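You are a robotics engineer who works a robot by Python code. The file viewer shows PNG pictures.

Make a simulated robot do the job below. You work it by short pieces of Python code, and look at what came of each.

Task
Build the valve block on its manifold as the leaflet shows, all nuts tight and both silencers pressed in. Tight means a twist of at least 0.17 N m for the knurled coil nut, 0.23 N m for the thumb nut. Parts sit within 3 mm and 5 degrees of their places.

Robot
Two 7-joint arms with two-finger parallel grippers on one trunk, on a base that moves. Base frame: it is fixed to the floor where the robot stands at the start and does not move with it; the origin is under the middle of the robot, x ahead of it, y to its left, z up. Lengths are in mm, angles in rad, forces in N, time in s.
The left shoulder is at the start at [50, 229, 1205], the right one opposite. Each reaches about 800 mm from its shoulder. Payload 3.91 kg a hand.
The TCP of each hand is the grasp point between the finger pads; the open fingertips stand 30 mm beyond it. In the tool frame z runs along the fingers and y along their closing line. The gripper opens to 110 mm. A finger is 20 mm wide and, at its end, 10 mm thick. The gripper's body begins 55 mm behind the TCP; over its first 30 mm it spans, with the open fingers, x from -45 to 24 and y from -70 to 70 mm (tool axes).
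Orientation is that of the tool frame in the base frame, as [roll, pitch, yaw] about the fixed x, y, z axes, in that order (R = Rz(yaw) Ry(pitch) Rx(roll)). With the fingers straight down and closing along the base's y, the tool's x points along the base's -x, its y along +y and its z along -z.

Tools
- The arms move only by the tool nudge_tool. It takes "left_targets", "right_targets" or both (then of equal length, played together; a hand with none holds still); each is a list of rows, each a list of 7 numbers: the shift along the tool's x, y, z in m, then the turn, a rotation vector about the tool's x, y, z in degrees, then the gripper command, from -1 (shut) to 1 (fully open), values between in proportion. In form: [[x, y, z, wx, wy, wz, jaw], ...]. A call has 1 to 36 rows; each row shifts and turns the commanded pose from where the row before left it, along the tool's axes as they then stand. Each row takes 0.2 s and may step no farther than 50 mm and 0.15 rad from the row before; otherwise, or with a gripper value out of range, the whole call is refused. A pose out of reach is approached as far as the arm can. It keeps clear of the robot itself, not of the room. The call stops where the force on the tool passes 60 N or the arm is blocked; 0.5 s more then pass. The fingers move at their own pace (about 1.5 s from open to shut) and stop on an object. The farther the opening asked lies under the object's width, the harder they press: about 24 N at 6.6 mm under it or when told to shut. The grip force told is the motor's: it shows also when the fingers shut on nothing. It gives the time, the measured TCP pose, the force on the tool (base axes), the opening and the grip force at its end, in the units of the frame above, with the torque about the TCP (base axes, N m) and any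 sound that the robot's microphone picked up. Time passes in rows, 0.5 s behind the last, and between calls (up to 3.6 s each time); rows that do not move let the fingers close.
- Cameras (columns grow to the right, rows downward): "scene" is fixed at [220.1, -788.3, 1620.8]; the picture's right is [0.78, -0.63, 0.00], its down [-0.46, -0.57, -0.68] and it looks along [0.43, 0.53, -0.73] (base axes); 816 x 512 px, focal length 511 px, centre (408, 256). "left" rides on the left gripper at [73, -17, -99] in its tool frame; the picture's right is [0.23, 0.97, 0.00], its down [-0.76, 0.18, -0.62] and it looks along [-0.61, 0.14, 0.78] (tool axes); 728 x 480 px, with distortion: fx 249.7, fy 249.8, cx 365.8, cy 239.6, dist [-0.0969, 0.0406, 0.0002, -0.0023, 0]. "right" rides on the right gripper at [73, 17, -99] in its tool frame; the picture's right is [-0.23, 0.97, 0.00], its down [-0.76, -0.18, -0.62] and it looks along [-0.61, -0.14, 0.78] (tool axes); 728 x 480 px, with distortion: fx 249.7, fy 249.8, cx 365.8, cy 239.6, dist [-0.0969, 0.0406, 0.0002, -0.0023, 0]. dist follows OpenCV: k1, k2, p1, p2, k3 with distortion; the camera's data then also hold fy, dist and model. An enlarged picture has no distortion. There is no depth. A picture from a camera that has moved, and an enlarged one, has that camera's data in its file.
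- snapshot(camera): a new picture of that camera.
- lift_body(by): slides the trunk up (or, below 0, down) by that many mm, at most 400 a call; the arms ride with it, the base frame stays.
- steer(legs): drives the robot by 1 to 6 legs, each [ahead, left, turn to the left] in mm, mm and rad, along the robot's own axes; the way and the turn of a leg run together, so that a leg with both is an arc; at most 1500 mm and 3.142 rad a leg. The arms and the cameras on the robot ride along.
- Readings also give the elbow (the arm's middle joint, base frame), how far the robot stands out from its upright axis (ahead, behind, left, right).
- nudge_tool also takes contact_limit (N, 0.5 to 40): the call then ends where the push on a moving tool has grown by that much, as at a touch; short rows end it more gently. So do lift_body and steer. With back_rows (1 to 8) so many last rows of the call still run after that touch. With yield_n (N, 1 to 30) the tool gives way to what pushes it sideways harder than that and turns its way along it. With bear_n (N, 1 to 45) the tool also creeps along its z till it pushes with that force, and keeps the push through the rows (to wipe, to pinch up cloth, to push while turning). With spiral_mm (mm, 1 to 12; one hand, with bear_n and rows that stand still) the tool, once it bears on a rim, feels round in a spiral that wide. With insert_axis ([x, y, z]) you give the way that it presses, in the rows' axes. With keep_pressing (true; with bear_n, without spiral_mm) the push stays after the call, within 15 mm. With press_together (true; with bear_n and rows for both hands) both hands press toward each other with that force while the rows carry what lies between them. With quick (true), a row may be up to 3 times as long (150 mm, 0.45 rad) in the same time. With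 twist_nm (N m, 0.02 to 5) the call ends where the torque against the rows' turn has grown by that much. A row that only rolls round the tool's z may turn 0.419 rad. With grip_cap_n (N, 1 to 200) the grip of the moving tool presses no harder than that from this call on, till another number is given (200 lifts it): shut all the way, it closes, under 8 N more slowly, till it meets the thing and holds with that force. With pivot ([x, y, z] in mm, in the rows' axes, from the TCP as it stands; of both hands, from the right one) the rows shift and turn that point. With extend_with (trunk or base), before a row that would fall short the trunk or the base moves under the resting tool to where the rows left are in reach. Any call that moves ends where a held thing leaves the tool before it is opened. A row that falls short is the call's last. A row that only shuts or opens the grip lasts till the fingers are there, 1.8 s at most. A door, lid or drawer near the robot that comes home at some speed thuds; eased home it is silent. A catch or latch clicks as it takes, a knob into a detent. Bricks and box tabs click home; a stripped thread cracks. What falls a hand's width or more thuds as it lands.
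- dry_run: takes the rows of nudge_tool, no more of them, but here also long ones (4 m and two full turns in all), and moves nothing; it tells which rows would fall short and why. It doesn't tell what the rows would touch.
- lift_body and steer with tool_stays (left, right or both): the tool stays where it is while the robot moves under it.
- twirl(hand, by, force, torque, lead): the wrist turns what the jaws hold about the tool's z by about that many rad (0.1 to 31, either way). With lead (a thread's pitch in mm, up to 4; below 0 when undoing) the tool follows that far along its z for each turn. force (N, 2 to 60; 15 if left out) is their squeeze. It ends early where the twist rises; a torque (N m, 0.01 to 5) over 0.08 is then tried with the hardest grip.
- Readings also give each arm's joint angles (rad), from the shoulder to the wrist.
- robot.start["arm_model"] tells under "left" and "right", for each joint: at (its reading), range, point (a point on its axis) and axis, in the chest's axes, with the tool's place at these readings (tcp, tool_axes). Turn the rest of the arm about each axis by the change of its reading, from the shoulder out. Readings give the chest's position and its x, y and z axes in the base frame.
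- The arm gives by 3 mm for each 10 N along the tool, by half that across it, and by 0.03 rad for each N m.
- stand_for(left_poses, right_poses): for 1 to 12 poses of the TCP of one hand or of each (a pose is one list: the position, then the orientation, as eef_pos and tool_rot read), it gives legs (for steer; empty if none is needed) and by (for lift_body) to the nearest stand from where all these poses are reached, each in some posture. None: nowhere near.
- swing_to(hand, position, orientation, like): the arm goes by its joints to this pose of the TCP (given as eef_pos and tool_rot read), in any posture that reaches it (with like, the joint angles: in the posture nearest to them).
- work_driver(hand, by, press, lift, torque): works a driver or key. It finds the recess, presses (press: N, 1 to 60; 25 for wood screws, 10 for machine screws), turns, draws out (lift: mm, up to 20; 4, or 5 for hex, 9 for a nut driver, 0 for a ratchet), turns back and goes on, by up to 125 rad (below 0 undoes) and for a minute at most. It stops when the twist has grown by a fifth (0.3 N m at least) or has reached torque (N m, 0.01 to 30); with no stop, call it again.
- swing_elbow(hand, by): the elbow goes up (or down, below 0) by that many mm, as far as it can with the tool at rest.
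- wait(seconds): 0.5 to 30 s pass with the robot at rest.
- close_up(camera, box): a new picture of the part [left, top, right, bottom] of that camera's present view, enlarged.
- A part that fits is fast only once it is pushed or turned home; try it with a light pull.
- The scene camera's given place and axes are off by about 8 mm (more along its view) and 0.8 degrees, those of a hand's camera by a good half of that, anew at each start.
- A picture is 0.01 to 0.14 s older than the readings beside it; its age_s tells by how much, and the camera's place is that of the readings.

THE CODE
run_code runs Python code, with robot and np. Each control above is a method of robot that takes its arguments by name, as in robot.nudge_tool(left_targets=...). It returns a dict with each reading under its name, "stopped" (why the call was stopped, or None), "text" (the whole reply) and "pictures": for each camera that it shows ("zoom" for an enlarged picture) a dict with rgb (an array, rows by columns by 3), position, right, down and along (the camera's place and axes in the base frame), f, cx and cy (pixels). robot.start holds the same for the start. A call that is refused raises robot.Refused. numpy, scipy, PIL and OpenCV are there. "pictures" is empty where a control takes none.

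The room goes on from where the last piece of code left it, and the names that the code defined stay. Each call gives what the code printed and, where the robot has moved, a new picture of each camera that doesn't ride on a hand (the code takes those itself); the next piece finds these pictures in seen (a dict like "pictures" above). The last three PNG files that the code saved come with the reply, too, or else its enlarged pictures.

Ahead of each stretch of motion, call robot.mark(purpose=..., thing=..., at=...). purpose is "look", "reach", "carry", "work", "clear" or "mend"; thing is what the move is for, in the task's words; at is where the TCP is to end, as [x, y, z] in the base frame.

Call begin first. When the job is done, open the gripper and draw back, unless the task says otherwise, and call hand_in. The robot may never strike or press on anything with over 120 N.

Request:
begin()

```text
The code runs in /workdir/runs/start0.
time: 0.0
left_eef_pos: [416.4, -26.5, 1214.8]
left_tool_rot: [-3.141, 0.0, 3.141]
left_ft_force: [-0.1, -0.6, -0.5]
left_wrist_torque: [0.0, 0.02, 0.01]
left_width: 109.9
left_grip_force: 0.1
left_joint angles: [2.018, 0.145, -1.501, 1.421, -1.147, 1.758, -1.808]
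left_elbow: [328.4, 252.7, 1338.4]
right_eef_pos: [356.2, -393.4, 1137.8]
right_tool_rot: [3.14, -0.001, 3.14]
right_ft_force: [0.1, -0.7, 0.1]
right_wrist_torque: [0.02, -0.02, -0.04]
right_width: 109.9
right_grip_force: 0.1
right_joint angles: [-0.152, 1.89, 0.36, 1.983, -1.201, 1.621, -2.637]
right_elbow: [85.6, -520.3, 1304.6]
trunk travel left (down, up): [-425.0, 78.0]
robot x, y, heading: [-1.4, 0.4, 0.0]
stands out: [461.0, 295.0, 312.0, 591.0]
chest position: [1.3, 0.2, 1204.4]
chest axes: [[1.0, 0.0, 0.0], [0.0, 1.0, 0.0], [0.0, 0.0, 1.0]]
at 0 s; pictures: scene
```

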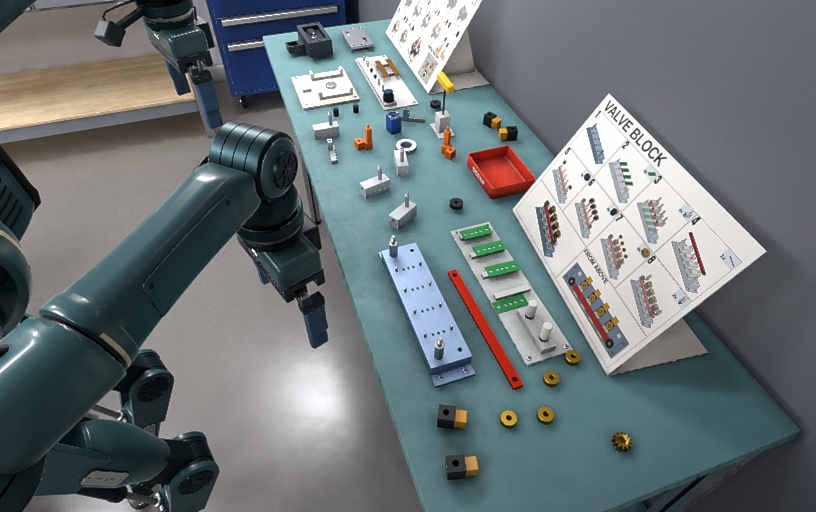

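```python
print(robot.start.keys())
print(robot.start.get('text'))
print(robot.start['arm_model'])
from PIL import Image
def cu(cam, box, name):
    r = robot.close_up(camera=cam, box=box)
    p = r['pictures']['zoom']
    Image.fromarray(p['rgb']).save(name)
    print(name, p['rgb'].shape, {k:v for k,v in p.items() if k!='rgb'})
    return p
z1=cu('scene',[505,85,775,385],'leaf.png')
z2=cu('scene',[360,200,660,500],'parts.png')
z3=cu('scene',[270,10,550,240],'far.png')
```

```text
dict_keys(['stopped', 'text', 'time', 'left_eef_pos', 'left_tool_rot', 'left_ft_force', 'left_wrist_torque', 'left_width', 'left_grip_force', 'left_joint angles', 'left_elbow', 'right_eef_pos', 'right_tool_rot', 'right_ft_force', 'right_wrist_torque', 'right_width', 'right_grip_force', 'right_joint angles', 'right_elbow', 'trunk travel left (down, up)', 'robot x, y, heading', 'stands out', 'chest position', 'chest axes', 'pictures', 'arm_model'])
time: 0.0
left_eef_pos: [416.4, -26.5, 1214.8]
left_tool_rot: [-3.141, 0.0, 3.141]
left_ft_force: [-0.1, -0.6, -0.5]
left_wrist_torque: [0.0, 0.02, 0.01]
left_width: 109.9
left_grip_force: 0.1
left_joint angles: [2.018, 0.145, -1.501, 1.421, -1.147, 1.758, -1.808]
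left_elbow: [328.4, 252.7, 1338.4]
right_eef_pos: [356.2, -393.4, 1137.8]
right_tool_rot: [3.14, -0.001, 3.14]
right_ft_force: [0.1, -0.7, 0.1]
right_wrist_torque: [0.02, -0.02, -0.04]
right_width: 109.9
right_grip_force: 0.1
right_joint angles: [-0.152, 1.89, 0.36, 1.983, -1.201, 1.621, -2.637]
right_elbow: [85.6, -520.3, 1304.6]
trunk travel left (down, up): [-425.0, 78.0]
robot x, y, heading: [-1.4, 0.4, 0.0]
stands out: [461.0, 295.0, 312.0, 591.0]
chest position: [1.3, 0.2, 1204.4]
chest axes: [[1.0, 0.0, 0.0], [0.0, 1.0, 0.0], [0.0, 0.0, 1.0]]
{'left': {'at': [2.01725, 0.14451, -1.50186, 1.4207, -1.14703, 1.75842, -1.80903], 'range': [[-1.15192, 2.96706], [-0.40143, 2.56563], [-2.56563, 2.56563], [0.03491, 2.51327], [-2.86234, 2.86234], [-2.00713, 2.00713], [-3.00197, 3.00197]], 'point': [[50.0, 164.6, 0.0], [50.0, 229.0, 0.0], [133.0, 242.4, 39.7], [328.7, 253.9, 134.9], [368.3, 168.0, 160.9], [415.7, -26.7, 199.0], [415.7, -26.7, 144.0]], 'axis': [[0.0, -1.0, 0.0], [-0.4318, 0.0, 0.902], [-0.8926, -0.144, -0.4273], [0.4397, -0.0682, -0.8955], [-0.2322, 0.9546, -0.1867], [0.9717, 0.2363, 0.0], [-0.0001, 0.0002, 1.0]], 'slides': [False, False, False, False, False, False, False], 'tcp': [415.7, -26.7, 9.0], 'tool_axes': [[-1.0, -0.0004, -0.0001], [-0.0004, 1.0, -0.0002], [0.0001, -0.0002, -1.0]]}, 'right': {'at': [-0.15149, 1.88984, 0.36041, 1.98252, -1.20166, 1.62071, -2.63754], 'range': [[-1.15192, 2.96706], [-0.40143, 2.56563], [-2.56563, 2.56563], [0.03491, 2.51327], [-2.86234, 2.86234], [-2.00713, 2.00713], [-3.00197, 3.00197]], 'point': [[50.0, -164.6, 0.0], [50.0, -229.0, 0.0], [54.4, -317.3, 28.8], [84.2, -521.1, 99.9], [176.9, -491.5, 111.9], [355.4, -393.2, 122.1], [355.4, -393.2, 67.1]], 'axis': [[0.0, -1.0, 0.0], [-0.9886, 0.0, 0.1509], [0.0473, -0.9495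, 0.31], [-0.2145, 0.2935, 0.9316], [0.8751, 0.4814, 0.0498], [-0.482, 0.8762, 0.0003], [-0.0002, 0.0002, -1.0]], 'slides': [False, False, False, False, False, False, False], 'tcp': [355.3, -393.2, -67.9], 'tool_axes': [[-1.0, 0.0011, 0.0002], [0.0011, 1.0, 0.0002], [-0.0002, 0.0002, -1.0]]}}
leaf.png (512, 816, 3) {'position': array([ 220.1, -788.3, 1620.8]), 'right': array([ 0.779, -0.627,  0.   ]), 'down': array([-0.4585, -0.5697, -0.6821]), 'along': array([ 0.4276,  0.5314, -0.7313]), 'f': 871.6, 'cx': 119.7, 'cy': 291.8, 'age_s': 0.039}
parts.png (512, 816, 3) {'position': array([ 220.1, -788.3, 1620.8]), 'right': array([ 0.779, -0.627,  0.   ]), 'down': array([-0.4585, -0.5697, -0.6821]), 'along': array([ 0.4276,  0.5314, -0.7313]), 'f': 871.6, 'cx': 233.9, 'cy': 95.6, 'age_s': 0.039}
far.png (512, 816, 3) {'position': array([ 220.1, -788.3, 1620.8]), 'right': array([ 0.779, -0.627,  0.   ]), 'down': array([-0.4585, -0.5697, -0.6821]), 'along': array([ 0.4276,  0.5314, -0.7313]), 'f': 1136.8, 'cx': 403.5, 'cy': 547.6, 'age_s': 0.039}
at 0 s; pictures: leaf.png, parts.png, far.png
```

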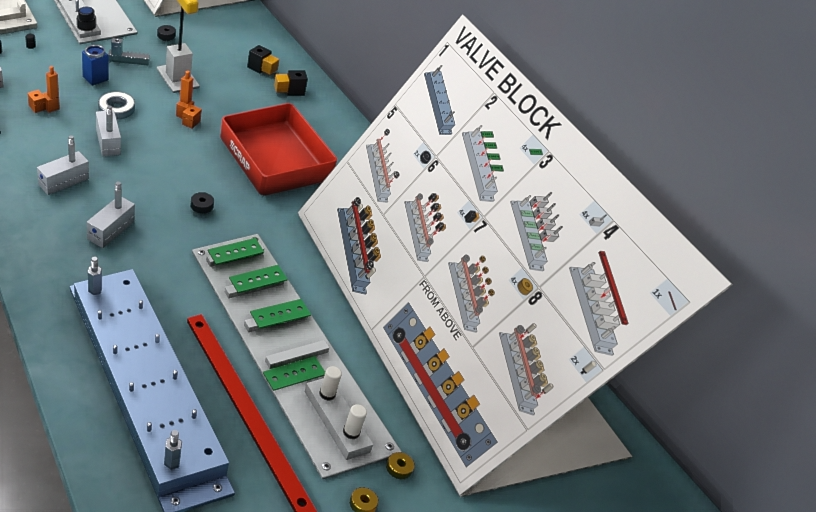

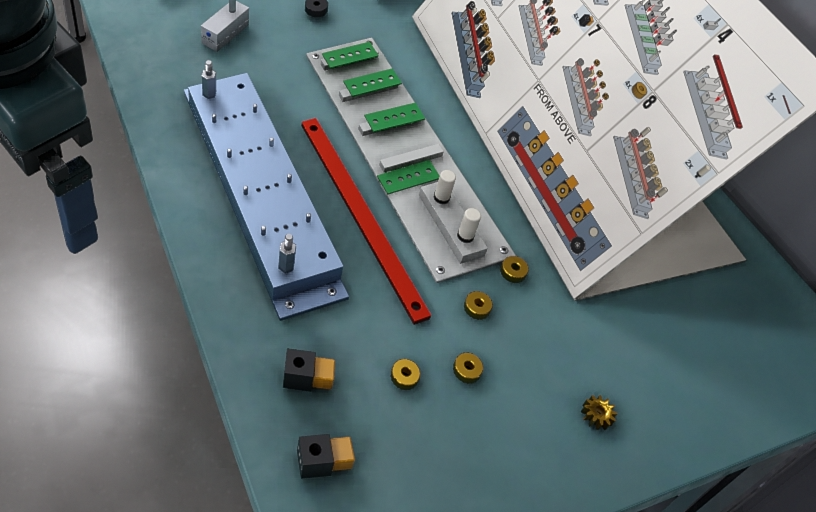

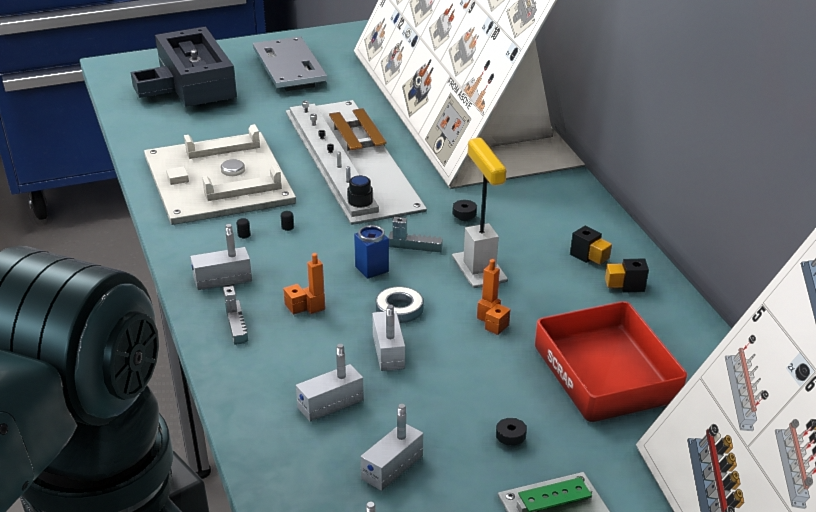

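```python
import cv2
def zoom(cam, box):
    r = robot.close_up(camera=cam, box=box)
    return r['pictures']['zoom']
sc = robot.start['pictures']['scene']
print({k:v for k,v in sc.items() if k!='rgb'})
# mosaic of scene at 6x
def mosaic(box, s=6):
    l,t,r,b = box
    W=int((r-l)*s); H=int((b-t)*s)
    out=np.zeros((H,W,3),np.uint8)
    w=816/s; h=512/s
    y=t
    while y<b:
        x=l
        while x<r:
            x0=min(x,816-w); y0=min(y,512-h)
            p=zoom('scene',[x0,y0,x0+w,y0+h])
            k=p['f']/sc['f']
            # u = k*(U-cx)+cxz
            M=np.array([[s/k,0,(sc['cx']-p['cx']/k-l)*s],[0,s/k,(sc['cy']-p['cy']/k-t)*s]])
            im=cv2.warpAffine(p['rgb'],M,(W,H),flags=cv2.INTER_CUBIC)
            m=cv2.warpAffine(np.ones(p['rgb'].shape[:2],np.uint8),M,(W,H),flags=cv2.INTER_NEAREST)
            m=cv2.erode(m,np.ones((5,5),np.uint8))
            out[m>0]=im[m>0]
            x+=w-4
        y+=h-4
    return out
L=mosaic([505,85,775,385])
src=np.float32([[610,94],[766,251],[608,374],[513,210]])
src=(src-np.float32([505,85]))*6
dst=np.float32([[0,0],[2000,0],[2000,1500],[0,1500]])
Hm=cv2.getPerspectiveTransform(src,dst)
R=cv2.warpPerspective(L,Hm,(2000,1500),flags=cv2.INTER_CUBIC)
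Image.fromarray(R).save('leaf_rect.png')
```

```text
{'position': array([ 220.1, -788.3, 1620.8]), 'right': array([ 0.779, -0.627,  0.   ]), 'down': array([-0.4585, -0.5697, -0.6821]), 'along': array([ 0.4276,  0.5314, -0.7313]), 'f': 510.7, 'cx': 408.0, 'cy': 256.0, 'age_s': 0.039}
at 0 s; pictures: leaf_rect.png
```

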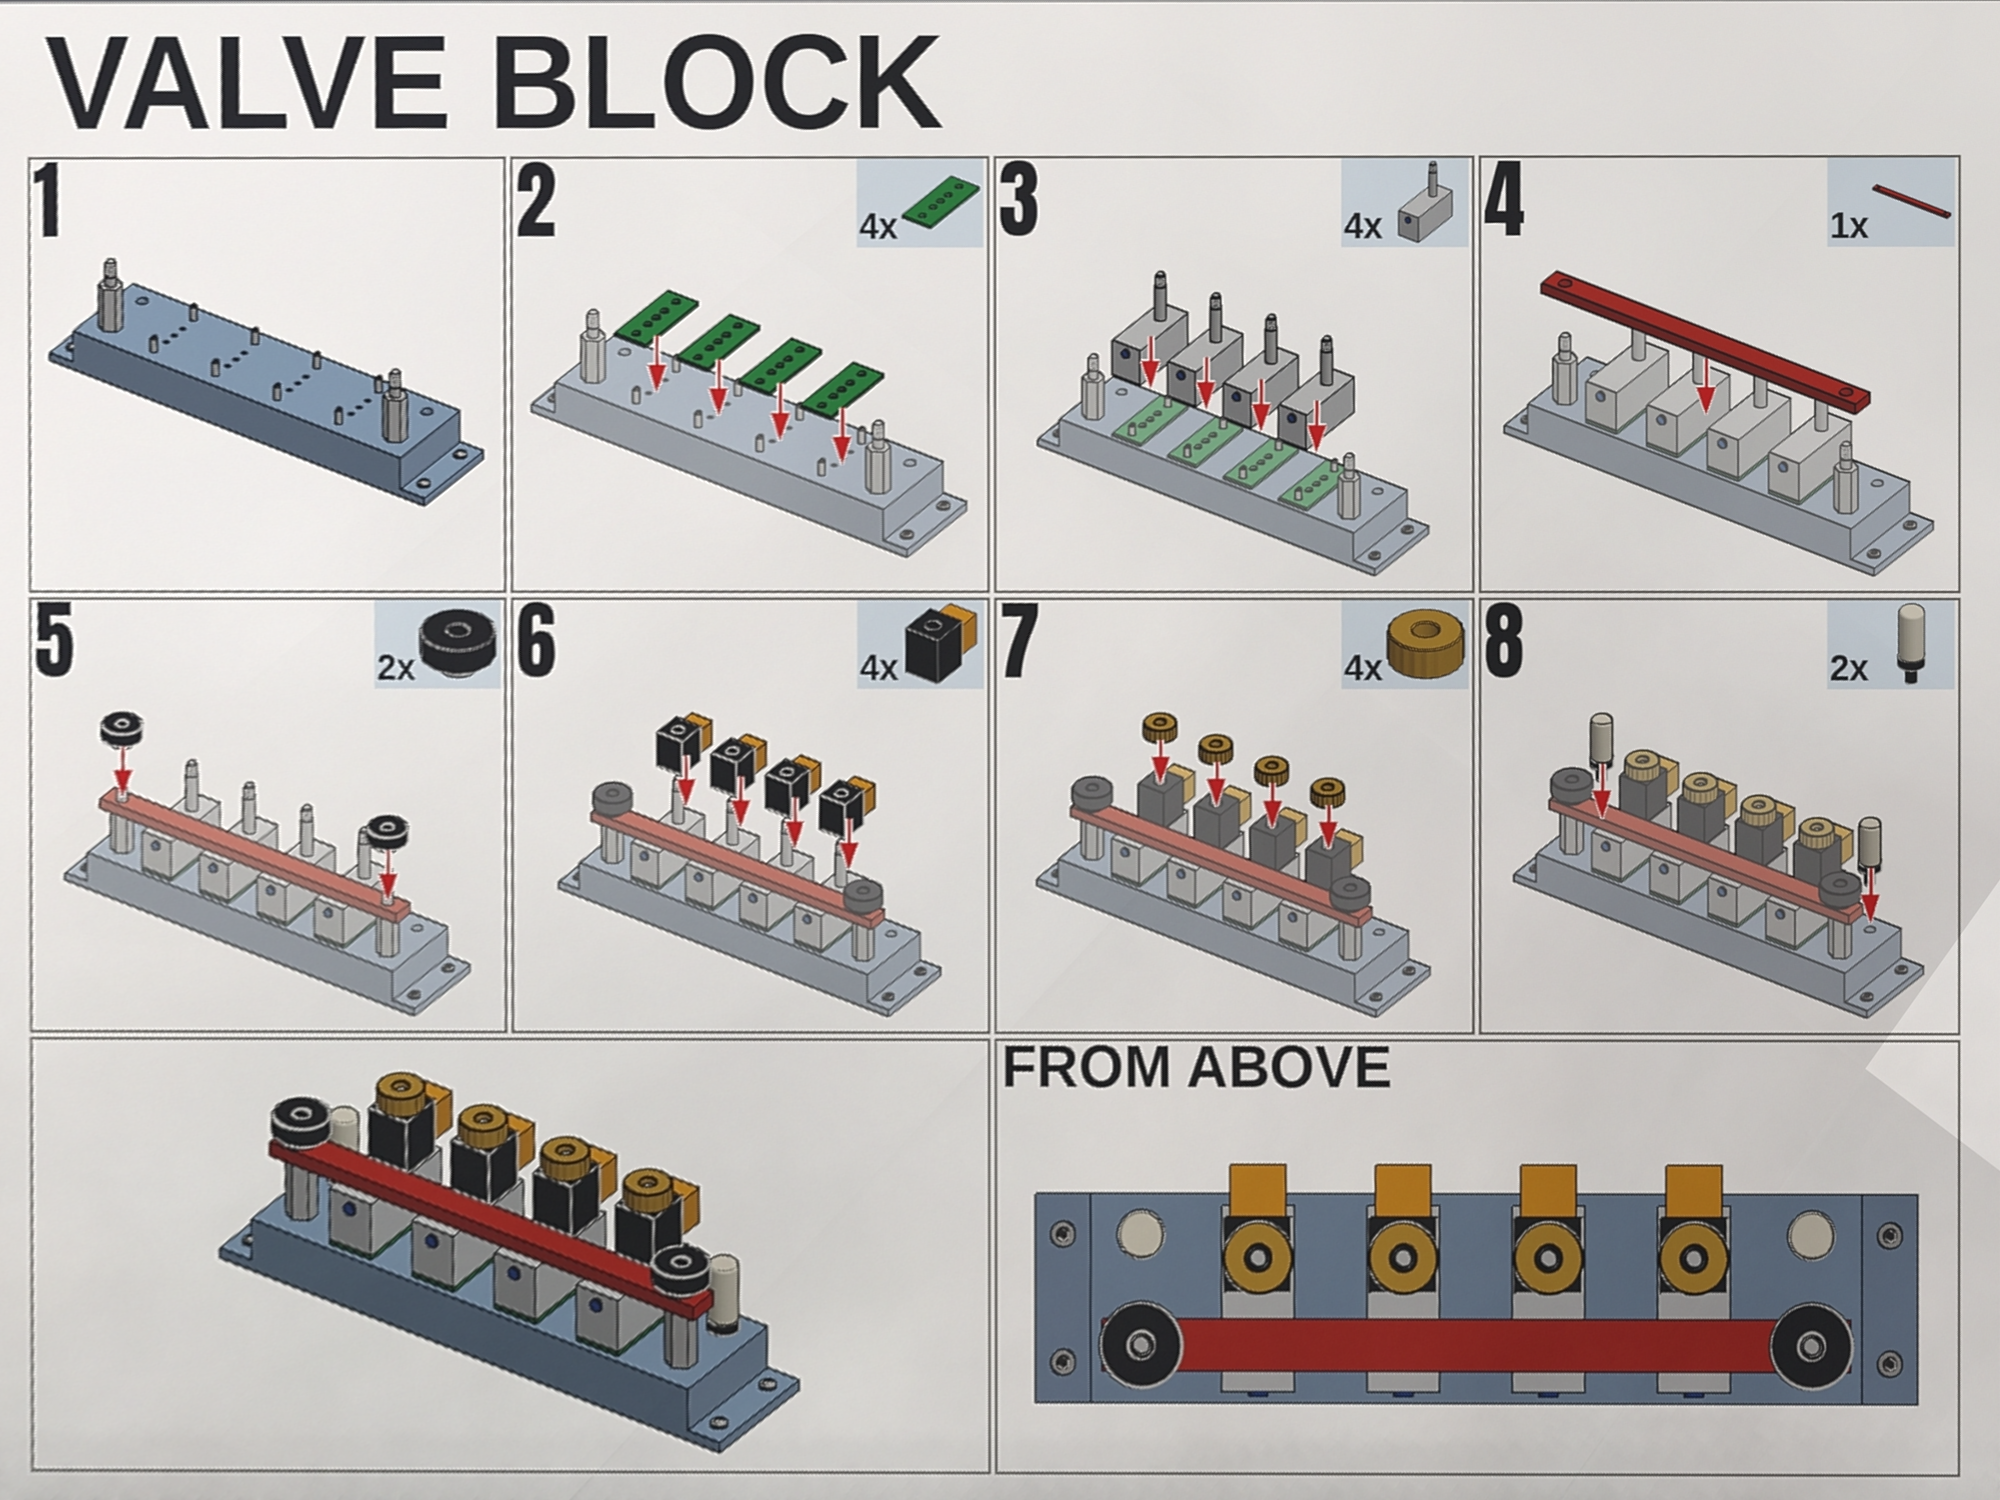

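```python
A=mosaic([370,205,600,400])
Image.fromarray(A).save('A.png')
pl=robot.snapshot(camera='left')['pictures']['left']
pr=robot.snapshot(camera='right')['pictures']['right']
Image.fromarray(pl['rgb']).save('l.png');Image.fromarray(pr['rgb']).save('r.png')
print({k:v for k,v in pl.items() if k!='rgb'})
print({k:v for k,v in pr.items() if k!='rgb'})
```

```text
{'position': array([ 341.9,  -44.5, 1313.3]), 'right': array([-0.2268,  0.974 , -0.0011]), 'down': array([0.7609, 0.178 , 0.624 ]), 'along': array([ 0.6079,  0.1407, -0.7815]), 'f': 249.7, 'cx': 365.8, 'cy': 239.6, 'fy': 249.8, 'dist': array([-0.0969,  0.0406,  0.0002, -0.0023,  0.    ]), 'model': 'radial', 'age_s': 0.035}
{'position': array([ 282.1, -376.7, 1235.6]), 'right': array([2.294e-01, 9.733e-01, 2.000e-04]), 'down': array([ 0.762 , -0.1798,  0.6221]), 'along': array([ 0.6055, -0.1426, -0.783 ]), 'f': 249.7, 'cx': 365.8, 'cy': 239.6, 'fy': 249.8, 'dist': array([-0.0969,  0.0406,  0.0002, -0.0023,  0.    ]), 'model': 'radial', 'age_s': 0.037}
at 0 s; pictures: A.png, l.png, r.png
```

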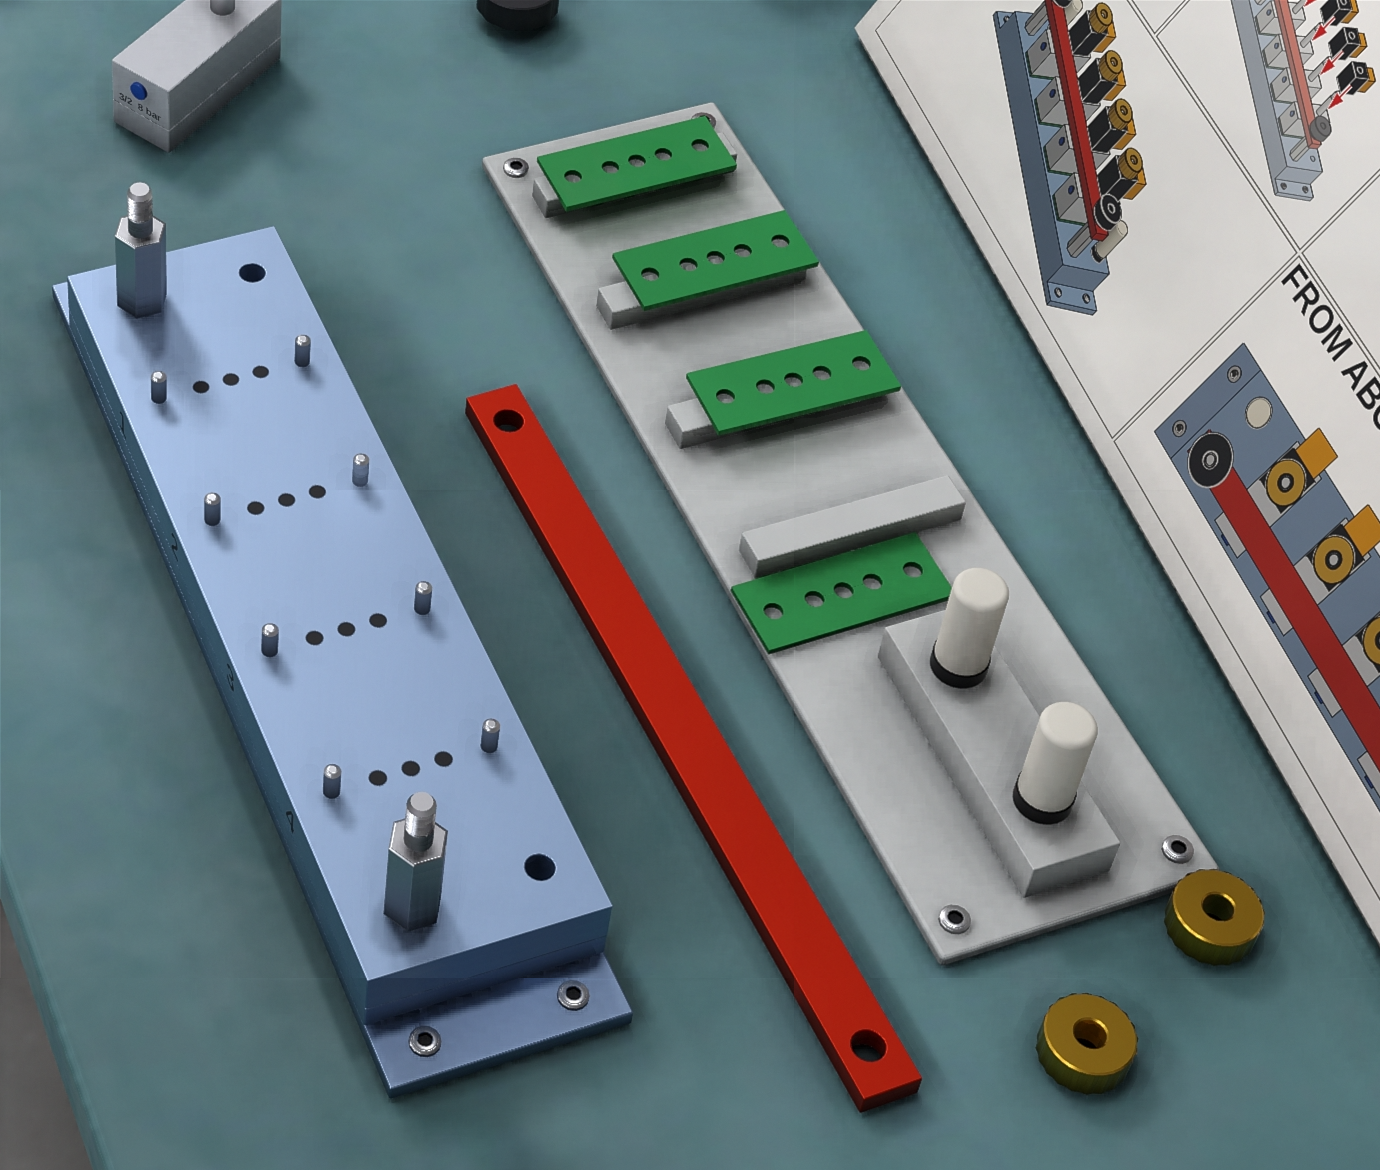

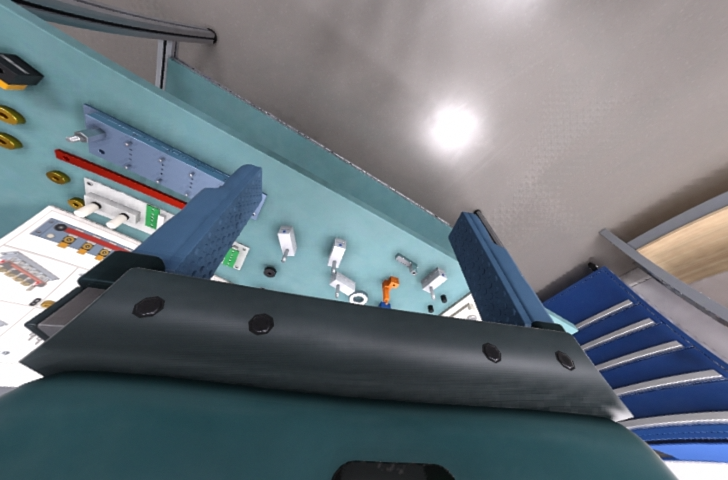

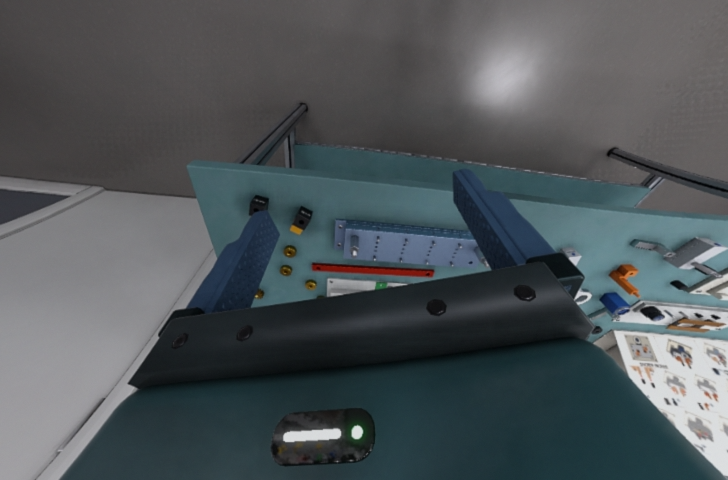

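```python
B=mosaic([300,85,530,240])
Image.fromarray(B).save('B.png')
C=mosaic([420,335,650,495])
Image.fromarray(C).save('C.png')
```

```text
at 0 s; pictures: B.png, C.png
```

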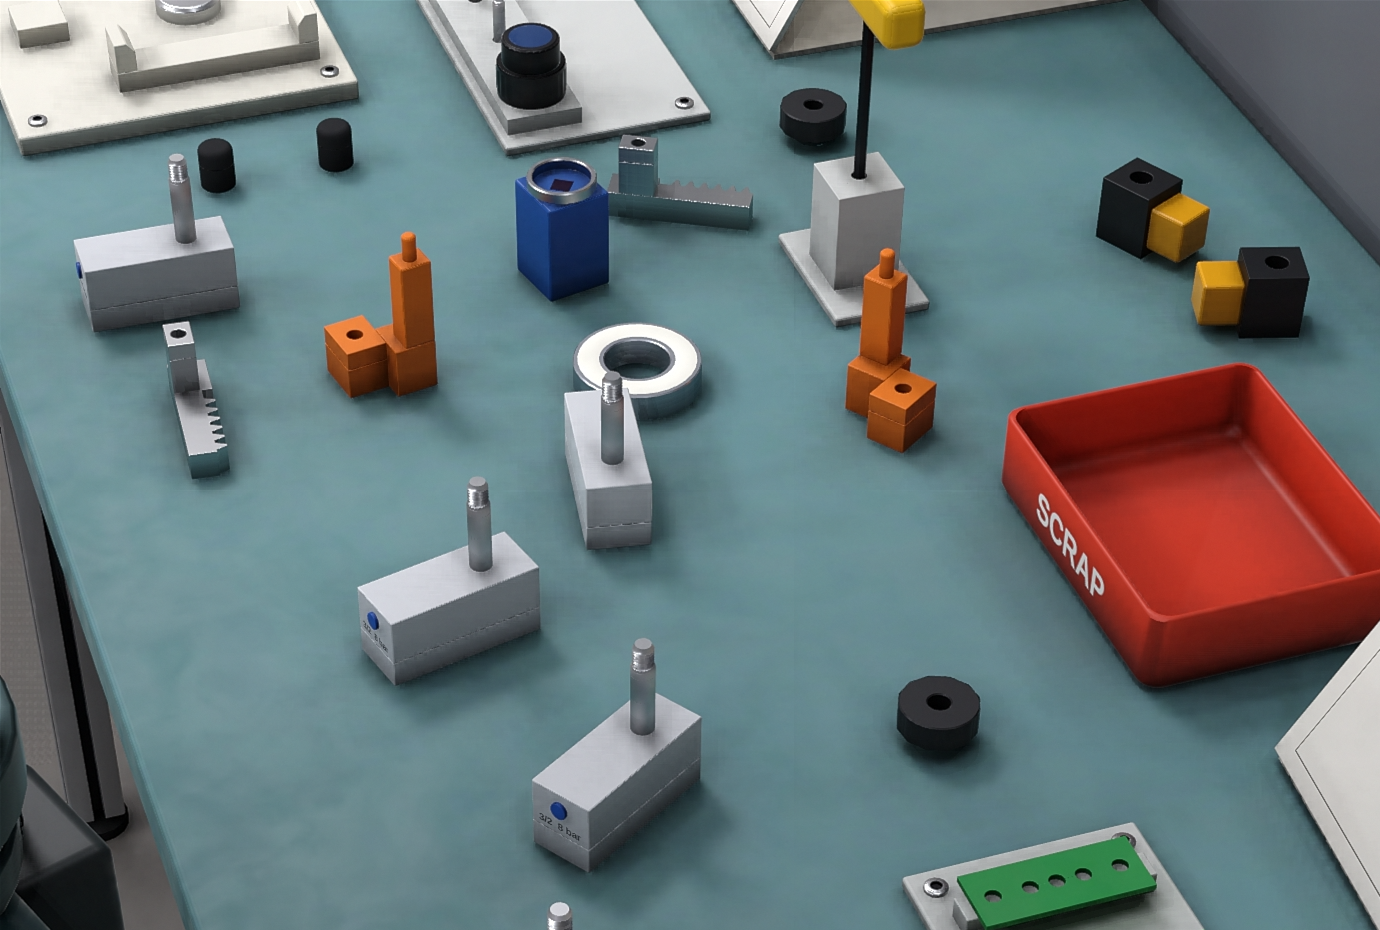

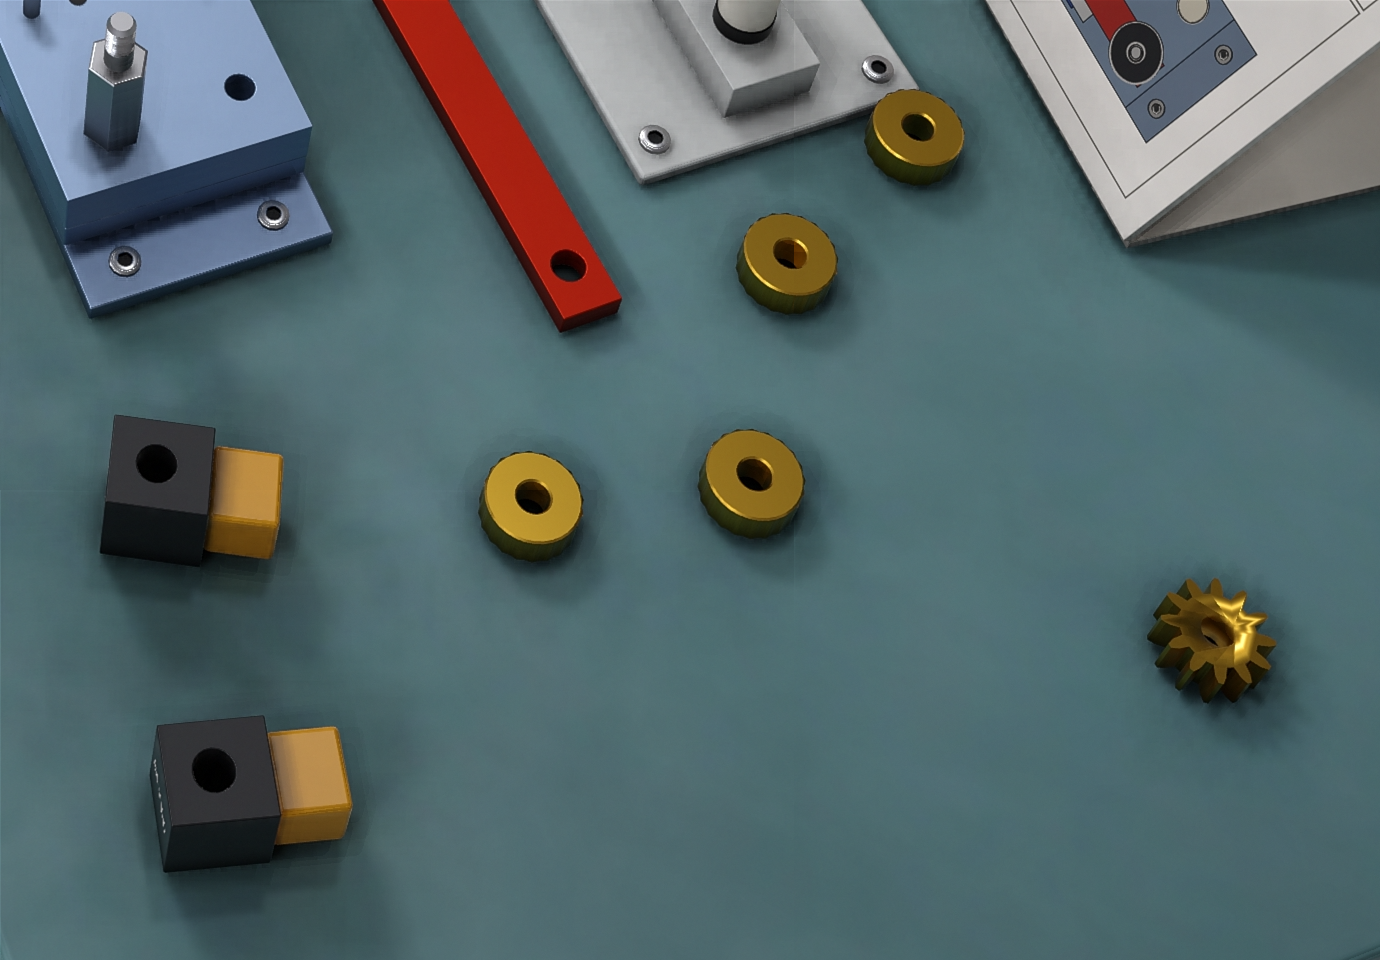

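```python
def ray(p,u,v):
    d=p['right']*(u-p['cx'])/p['f']+p['down']*(v-p['cy'])/p['f']+p['along']
    return np.array(p['position'],float), d/np.linalg.norm(d)
def proj(p,X):
    d=np.asarray(X,float)-p['position']
    z=d@p['along']
    return np.stack([p['cx']+p['f']*(d@p['right'])/z, p['cy']+p['f']*(d@p['down'])/z],-1)
def onz(p,u,v,z):
    o,d=ray(p,u,v); return o+d*(z-o[2])/d[2]
def tri(rs):
    A=np.zeros((3,3));b=np.zeros(3)
    for o,d in rs:
        M=np.eye(3)-np.outer(d,d);A+=M;b+=M@o
    X=np.linalg.solve(A,b)
    return X,[float(np.linalg.norm(np.cross(X-o,d))) for o,d in rs]
def save(p,name,s=1):
    im=p['rgb'] if isinstance(p,dict) else p
    if s!=1: im=cv2.resize(im,None,fx=s,fy=s,interpolation=cv2.INTER_CUBIC)
    Image.fromarray(im).save(name)
zr1=zoom('right',[320,190,490,302]); save(zr1,'zr1.png',2)
zl1=zoom('left',[40,90,240,222]); save(zl1,'zl1.png',2)
zl2=zoom('left',[255,200,455,332]); save(zl2,'zl2.png',2)
for p in (zr1,zl1,zl2): print({k:v for k,v in p.items() if k!='rgb'}, p['rgb'].shape)
```

```text
{'position': array([ 282.1, -376.7, 1235.6]), 'right': array([2.294e-01, 9.733e-01, 2.000e-04]), 'down': array([ 0.762 , -0.1798,  0.6221]), 'along': array([ 0.6055, -0.1426, -0.783 ]), 'f': 1037.4, 'cx': 193.4, 'cy': 212.0, 'age_s': 0.037} (479, 728, 3)
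{'position': array([ 341.9,  -44.5, 1313.3]), 'right': array([-0.2268,  0.974 , -0.0011]), 'down': array([0.7609, 0.178 , 0.624 ]), 'along': array([ 0.6079,  0.1407, -0.7815]), 'f': 854.6, 'cx': 1159.5, 'cy': 540.5, 'age_s': 0.035} (479, 728, 3)
{'position': array([ 341.9,  -44.5, 1313.3]), 'right': array([-0.2268,  0.974 , -0.0011]), 'down': array([0.7609, 0.178 , 0.624 ]), 'along': array([ 0.6079,  0.1407, -0.7815]), 'f': 884.5, 'cx': 402.8, 'cy': 142.7, 'age_s': 0.035} (479, 728, 3)
at 0 s; pictures: zr1.png, zl1.png, zl2.png
```

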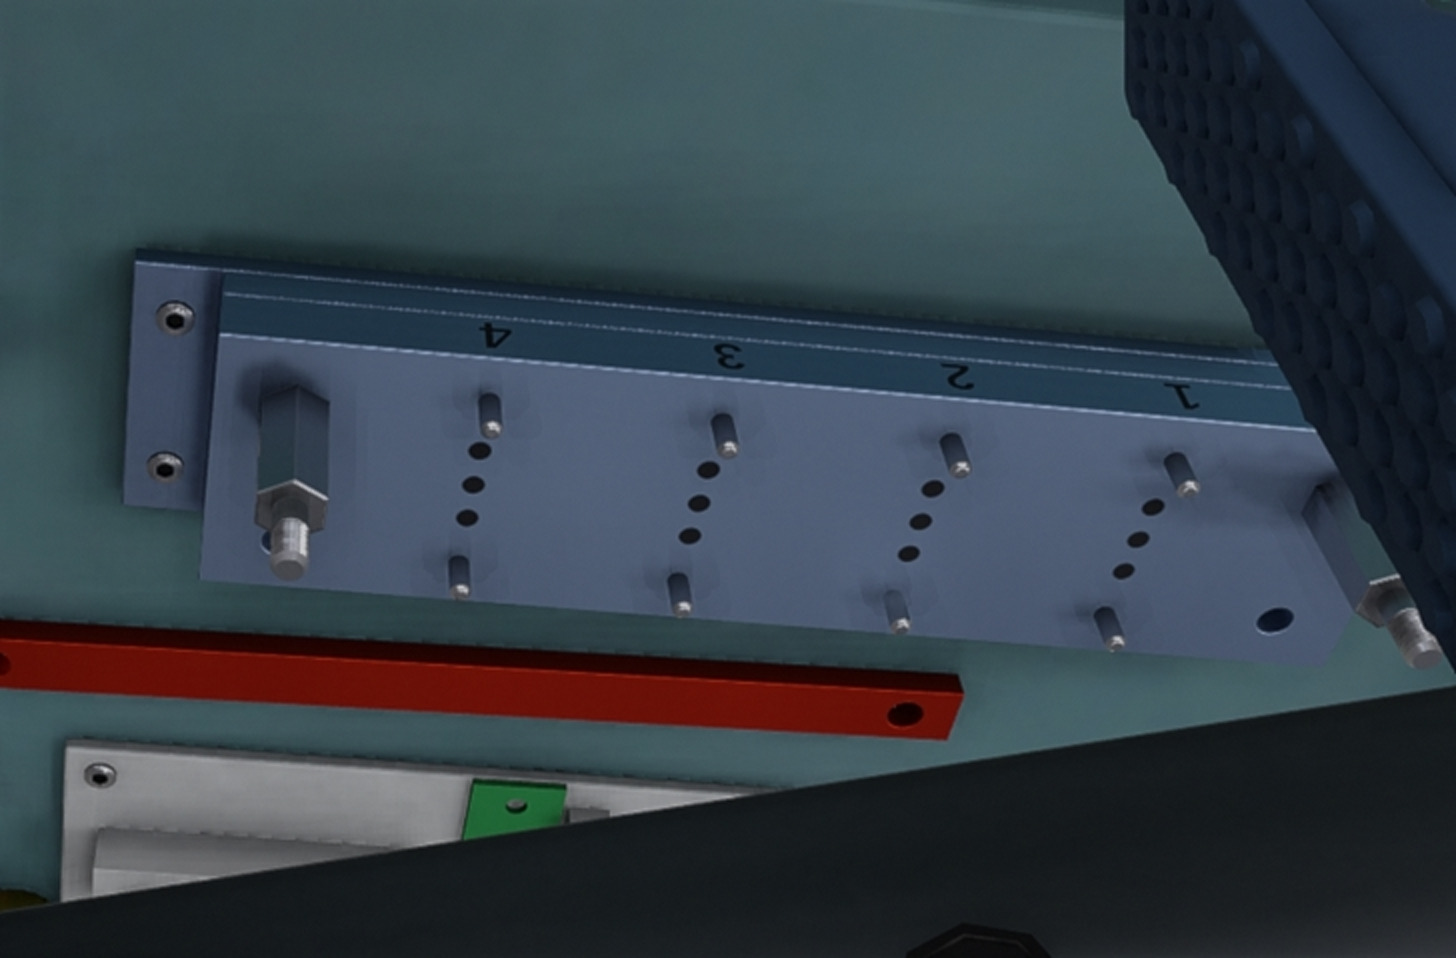

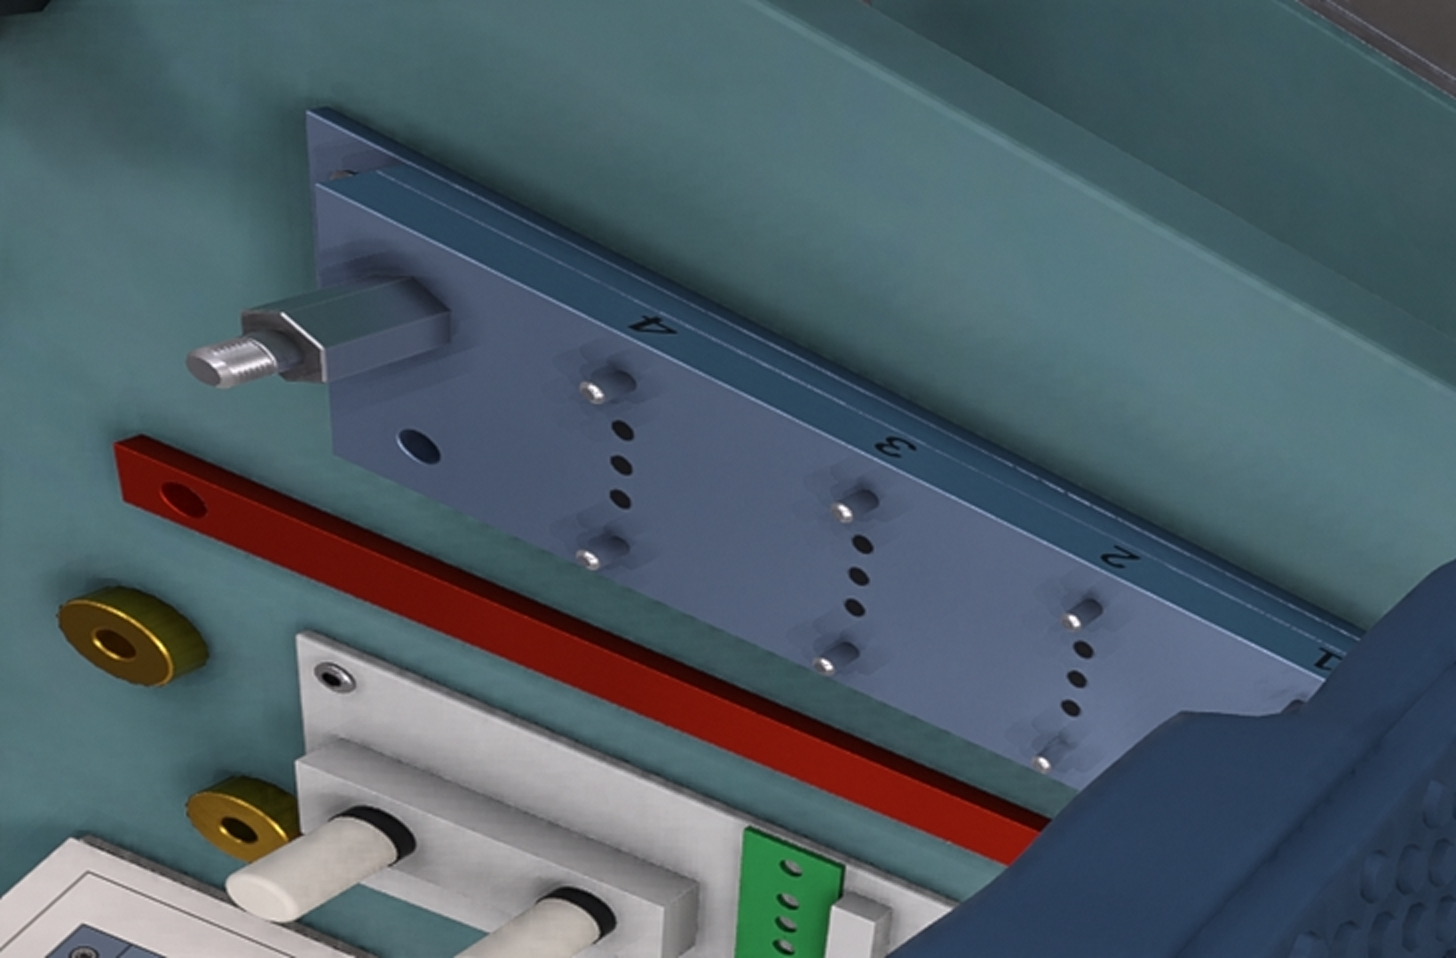

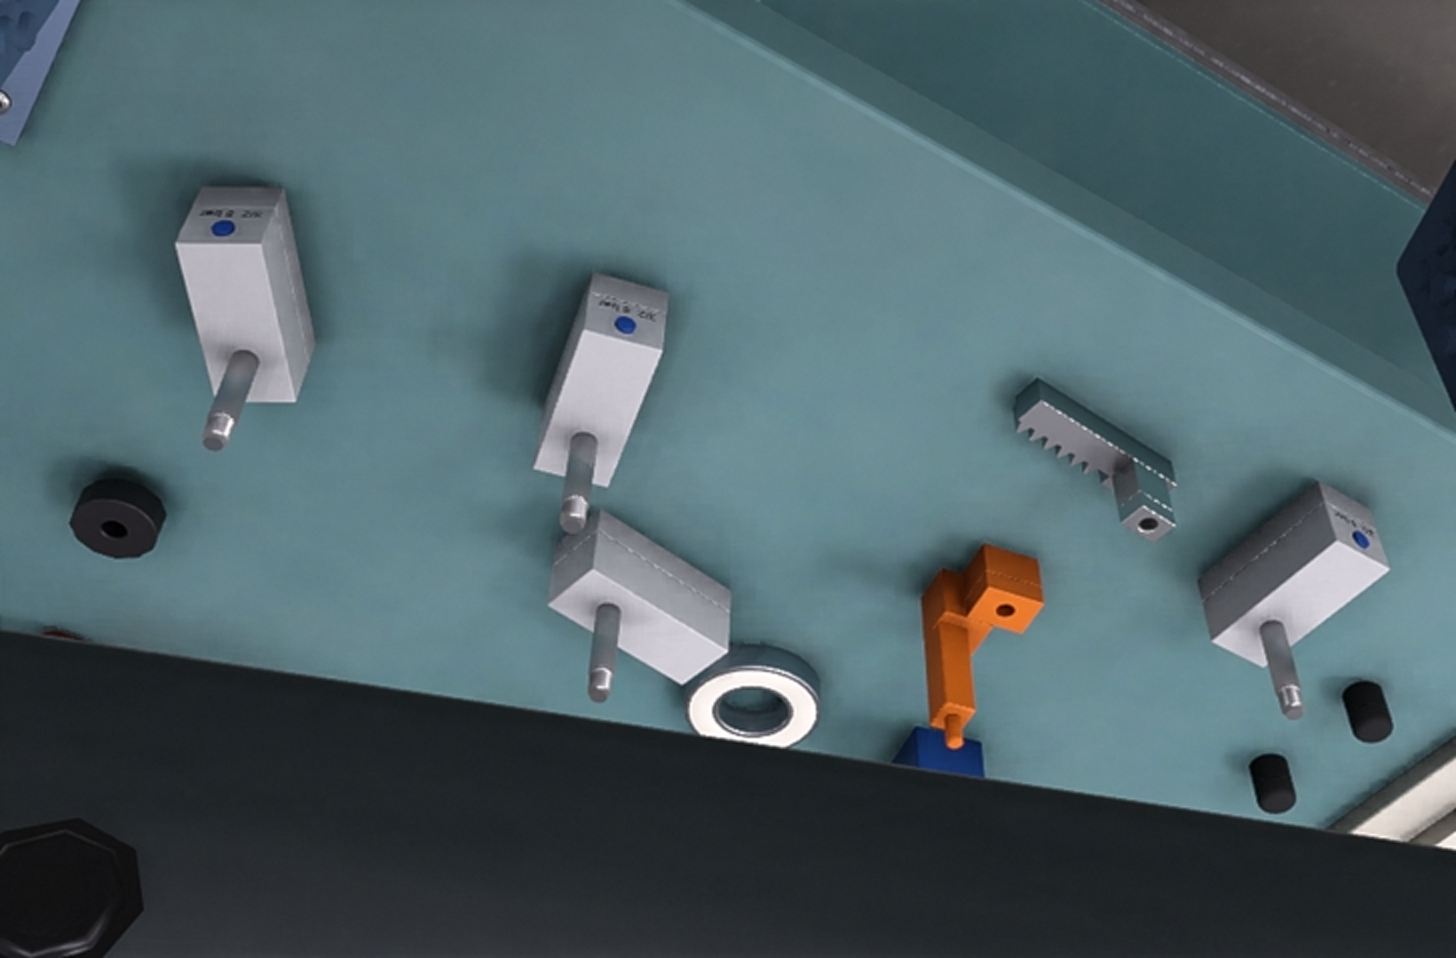

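```python
def sA(u,v): return (370+u/6,205+v/6)
def sB(u,v): return (300+u/6,85+v/6)
def sC(u,v): return (420+u/6,335+v/6)
pts={'p4m':(sA(411,768),(473,485),(622,465)),
'p3m':(sA(346,629),(698,503),(858,576)),
'p2m':(sA(286,499),(920,521),(1077,679)),
'p1m':(sA(231,379),(1138,539),None),
'h1':(sA(252,272),(1274,620),None),
'h4':(sA(539,866),None,(419,446)),
'pin4n':(sA(332,770),(491,430),(590,393)),
'pin4f':(sA(491,724),(460,592),(586,560)),
'stud4':(sA(422,803),(288,564),(208,370)),
'stud1':(sA(140,189),(1424,655),None),
'barL':(sA(508,420),(905,714),None),
'barR':(sA(868,1045),None,(183,499)),
'g4n':(sA(773,611),(516,806),(791,867)),
'trayscrew':(sA(955,918),(100,776),(334,678)),
'manc':(sA(367,980),(219,335),(317,184)),
'manfoot':(sA(390,1090),(135,262),(306,112)),
}
for k,(a,b,c) in pts.items():
    rs=[ray(sc,*a)]
    if b: rs.append(ray(zr1,b[0]/2,b[1]/2))
    if c: rs.append(ray(zl1,c[0]/2,c[1]/2))
    X,e=tri(rs); print(k,X.round(1),np.round(e,1), tri(rs[1:])[0].round(1) if len(rs)==3 else '')
for k,a,c in [('v1',sB(643,645),(213,441)),('v2',sB(478,483),(573,522)),('v3',sB(611,377),(598,694)),('v4',sB(177,158),(1293,712)),('t1',sB(938,701),(114,528))]:
    X,e=tri([ray(sc,*a),ray(zl2,c[0]/2,c[1]/2)]); print(k,X.round(1),np.round(e,1))
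```

```text
p4m [ 580.  -426.5  880.7] [0.6 1.6 2.1] [ 581.2 -427.4  879.4]
p3m [ 597.6 -377.3  880.8] [1.1 2.4 2.5] [ 600.  -378.9  877.8]
p2m [ 615.5 -327.9  880.7] [1.7 3.4 2.8] [ 619.  -329.9  876.2]
p1m [ 629.5 -280.7  883.1] [2.8 2.8] 
h1 [ 664.5 -248.7  882.6] [3.6 3.6] 
h4 [ 586.7 -474.   881.6] [1.3 1.3] 
pin4n [ 556.8 -418.2  891.4] [0.6 1.5 2. ] [ 557.9 -418.9  890.2]
pin4f [ 602.6 -434.7  891.2] [0.4 2.2 2.4] [ 603.7 -435.5  890. ]
stud4 [ 550.3 -460.7  930.5] [0.3 1.9 2. ] [ 549.9 -460.2  931.2]
stud1 [ 629.7 -235.1  931.8] [4.1 4.1] 
barL [ 703.2 -334.2  857.8] [2.8 2.8] 
barR [ 629.7 -564.3  859. ] [1.4 1.4] 
g4n [ 717.7 -442.   857. ] [0.7 3.4 3.4] [ 720.2 -443.6  854.4]
trayscrew [ 680.  -551.   855.6] [0.4 2.6 2.9] [ 680.1 -550.8  855.8]
manc [ 525.5 -470.8  880.6] [1.2 0.5 1.5] [ 526.1 -470.7  880.8]
manfoot [ 518.9 -490.   855.8] [1.8 0.6 1.9] [ 519.5 -489.6  856.6]
v1 [ 743.6 -135.9  922.8] [1.4 1.4]
v2 [753.9 -24.4 922.9] [1.2 1.2]
v3 [833.6  -3.8 924.5] [1.7 1.7]
v4 [786. 231. 927.] [1.3 1.3]
t1 [ 847.8 -181.4  871.6] [1.9 1.9]
at 0 s; pictures: none, as the robot has not moved
```

```python
th=np.radians(-19.6)
U=np.array([np.cos(th),np.sin(th),0]);V=np.array([-np.sin(th),np.cos(th),0]);Z=np.array([0,0,1.])
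def uv(X): return np.array([X@U,X@V,X[2]])
def xy(u,v,z): return U*u+V*v+Z*z
rough={'edge0':((425,511),850),'edge1':((263,37),850),'backR':((801,432),850),
'leafBL':((513,210),852),'leafBR':((608,374),852),
'g1':(sA(637,160),864),'g2':(sA(715,257),864),'g3':(sA(793,379),864),'g4':(sA(843,590),856),
's1':(sA(980,585),910),'s2':(sA(1068,720),910),
'n1':(sC(918,127),862),'n2':(sC(790,253),862),'n3':(sC(754,473),862),'n4':(sC(533,496),862),
'c1':(sC(156,463),880),'c2':(sC(213,770),880),'c3':(sB(1277,262),880),'c4':(sB(1140,177),880),
't1':(sB(938,701),870),'t2':(sB(813,104),870),'hexT':((445,80),1010),'hexblk':(sB(859,176),900),
'v1':(sB(643,645),923),'v2':(sB(478,483),923),'v3':(sB(611,377),923),'v4':(sB(177,158),925),
'p1':(sA(231,379),881),'p4':(sA(411,768),881),'barL':(sA(508,420),858),'barR':(sA(868,1045),858),'gear':(sC(1215,632),865)}
for k,(p,z) in rough.items():
    X=onz(sc,*p,z); print(k,X.round(0),uv(X).round(0))
# top view
def topview(p,z,ur,vr,s):
    us=np.arange(ur[1],ur[0],-1/s); vs=np.arange(vr[1],vr[0],-1/s)
    G=us[:,None,None]*U+vs[None,:,None]*V+z*Z
    q=proj(p,G).astype(np.float32)-0.5
    return cv2.remap(p['rgb'],q[...,0],q[...,1],cv2.INTER_CUBIC)
T=topview(sc,852,(500,1200),(-650,750),1.2)
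for u in range(500,1201,100): cv2.line(T,(0,int((1200-u)*1.2)),(T.shape[1],int((1200-u)*1.2)),(255,255,0),1); cv2.putText(T,str(u),(2,int((1200-u)*1.2)-2),0,0.5,(255,255,0))
for v in range(-600,751,100): cv2.line(T,(int((750-v)*1.2),0),(int((750-v)*1.2),T.shape[0]),(255,255,0),1); cv2.putText(T,str(v),(int((750-v)*1.2)+2,14),0,0.5,(255,255,0))
save(T,'top.png')
```

```text
edge0 [ 382. -626.  850.] [ 569. -461.  850.]
edge1 [928. 887. 850.] [ 577. 1147.  850.]
backR [ 913. -906.  850.] [1164. -547.  850.]
leafBL [ 942. -267.  852.] [977.  64. 852.]
leafBR [ 762. -655.  852.] [ 938. -361.  852.]
g1 [ 819. -274.  864.] [864.  17. 864.]
g2 [ 807. -325.  864.] [869. -36. 864.]
g3 [ 787. -381.  864.] [870. -95. 864.]
g4 [ 741. -449.  856.] [ 849. -174.  856.]
s1 [ 737. -497.  910.] [ 861. -221.  910.]
s2 [ 720. -544.  910.] [ 861. -271.  910.]
n1 [ 737. -598.  862.] [ 895. -316.  862.]
n2 [ 677. -602.  862.] [ 840. -340.  862.]
n3 [ 620. -638.  862.] [ 798. -393.  862.]
n4 [ 570. -606.  862.] [ 740. -380.  862.]
c1 [ 492. -544.  880.] [ 646. -347.  880.]
c2 [ 451. -611.  880.] [ 629. -424.  880.]
c3 [1146.  -69.  880.] [1103.  319.  880.]
c4 [1149.   16.  880.] [1077.  400.  880.]
t1 [ 847. -182.  870.] [859. 113. 870.]
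t2 [1087.  167.  870.] [968. 522. 870.]
hexT [1010.   52. 1010.] [ 935.  387. 1010.]
hexblk [1029.   71.  900.] [946. 412. 900.]
v1 [ 742. -137.  923.] [745. 120. 923.]
v2 [752. -26. 923.] [717. 228. 923.]
v3 [833.  -4. 923.] [786. 276. 923.]
v4 [786. 232. 925.] [663. 482. 925.]
p1 [ 633. -276.  881.] [689. -48. 881.]
p4 [ 579. -426.  881.] [ 689. -207.  881.]
barL [ 706. -332.  858.] [776. -76. 858.]
barR [ 629. -564.  858.] [ 781. -321.  858.]
gear [ 676. -740.  865.] [ 885. -470.  865.]
at 0 s; pictures: top.png
```

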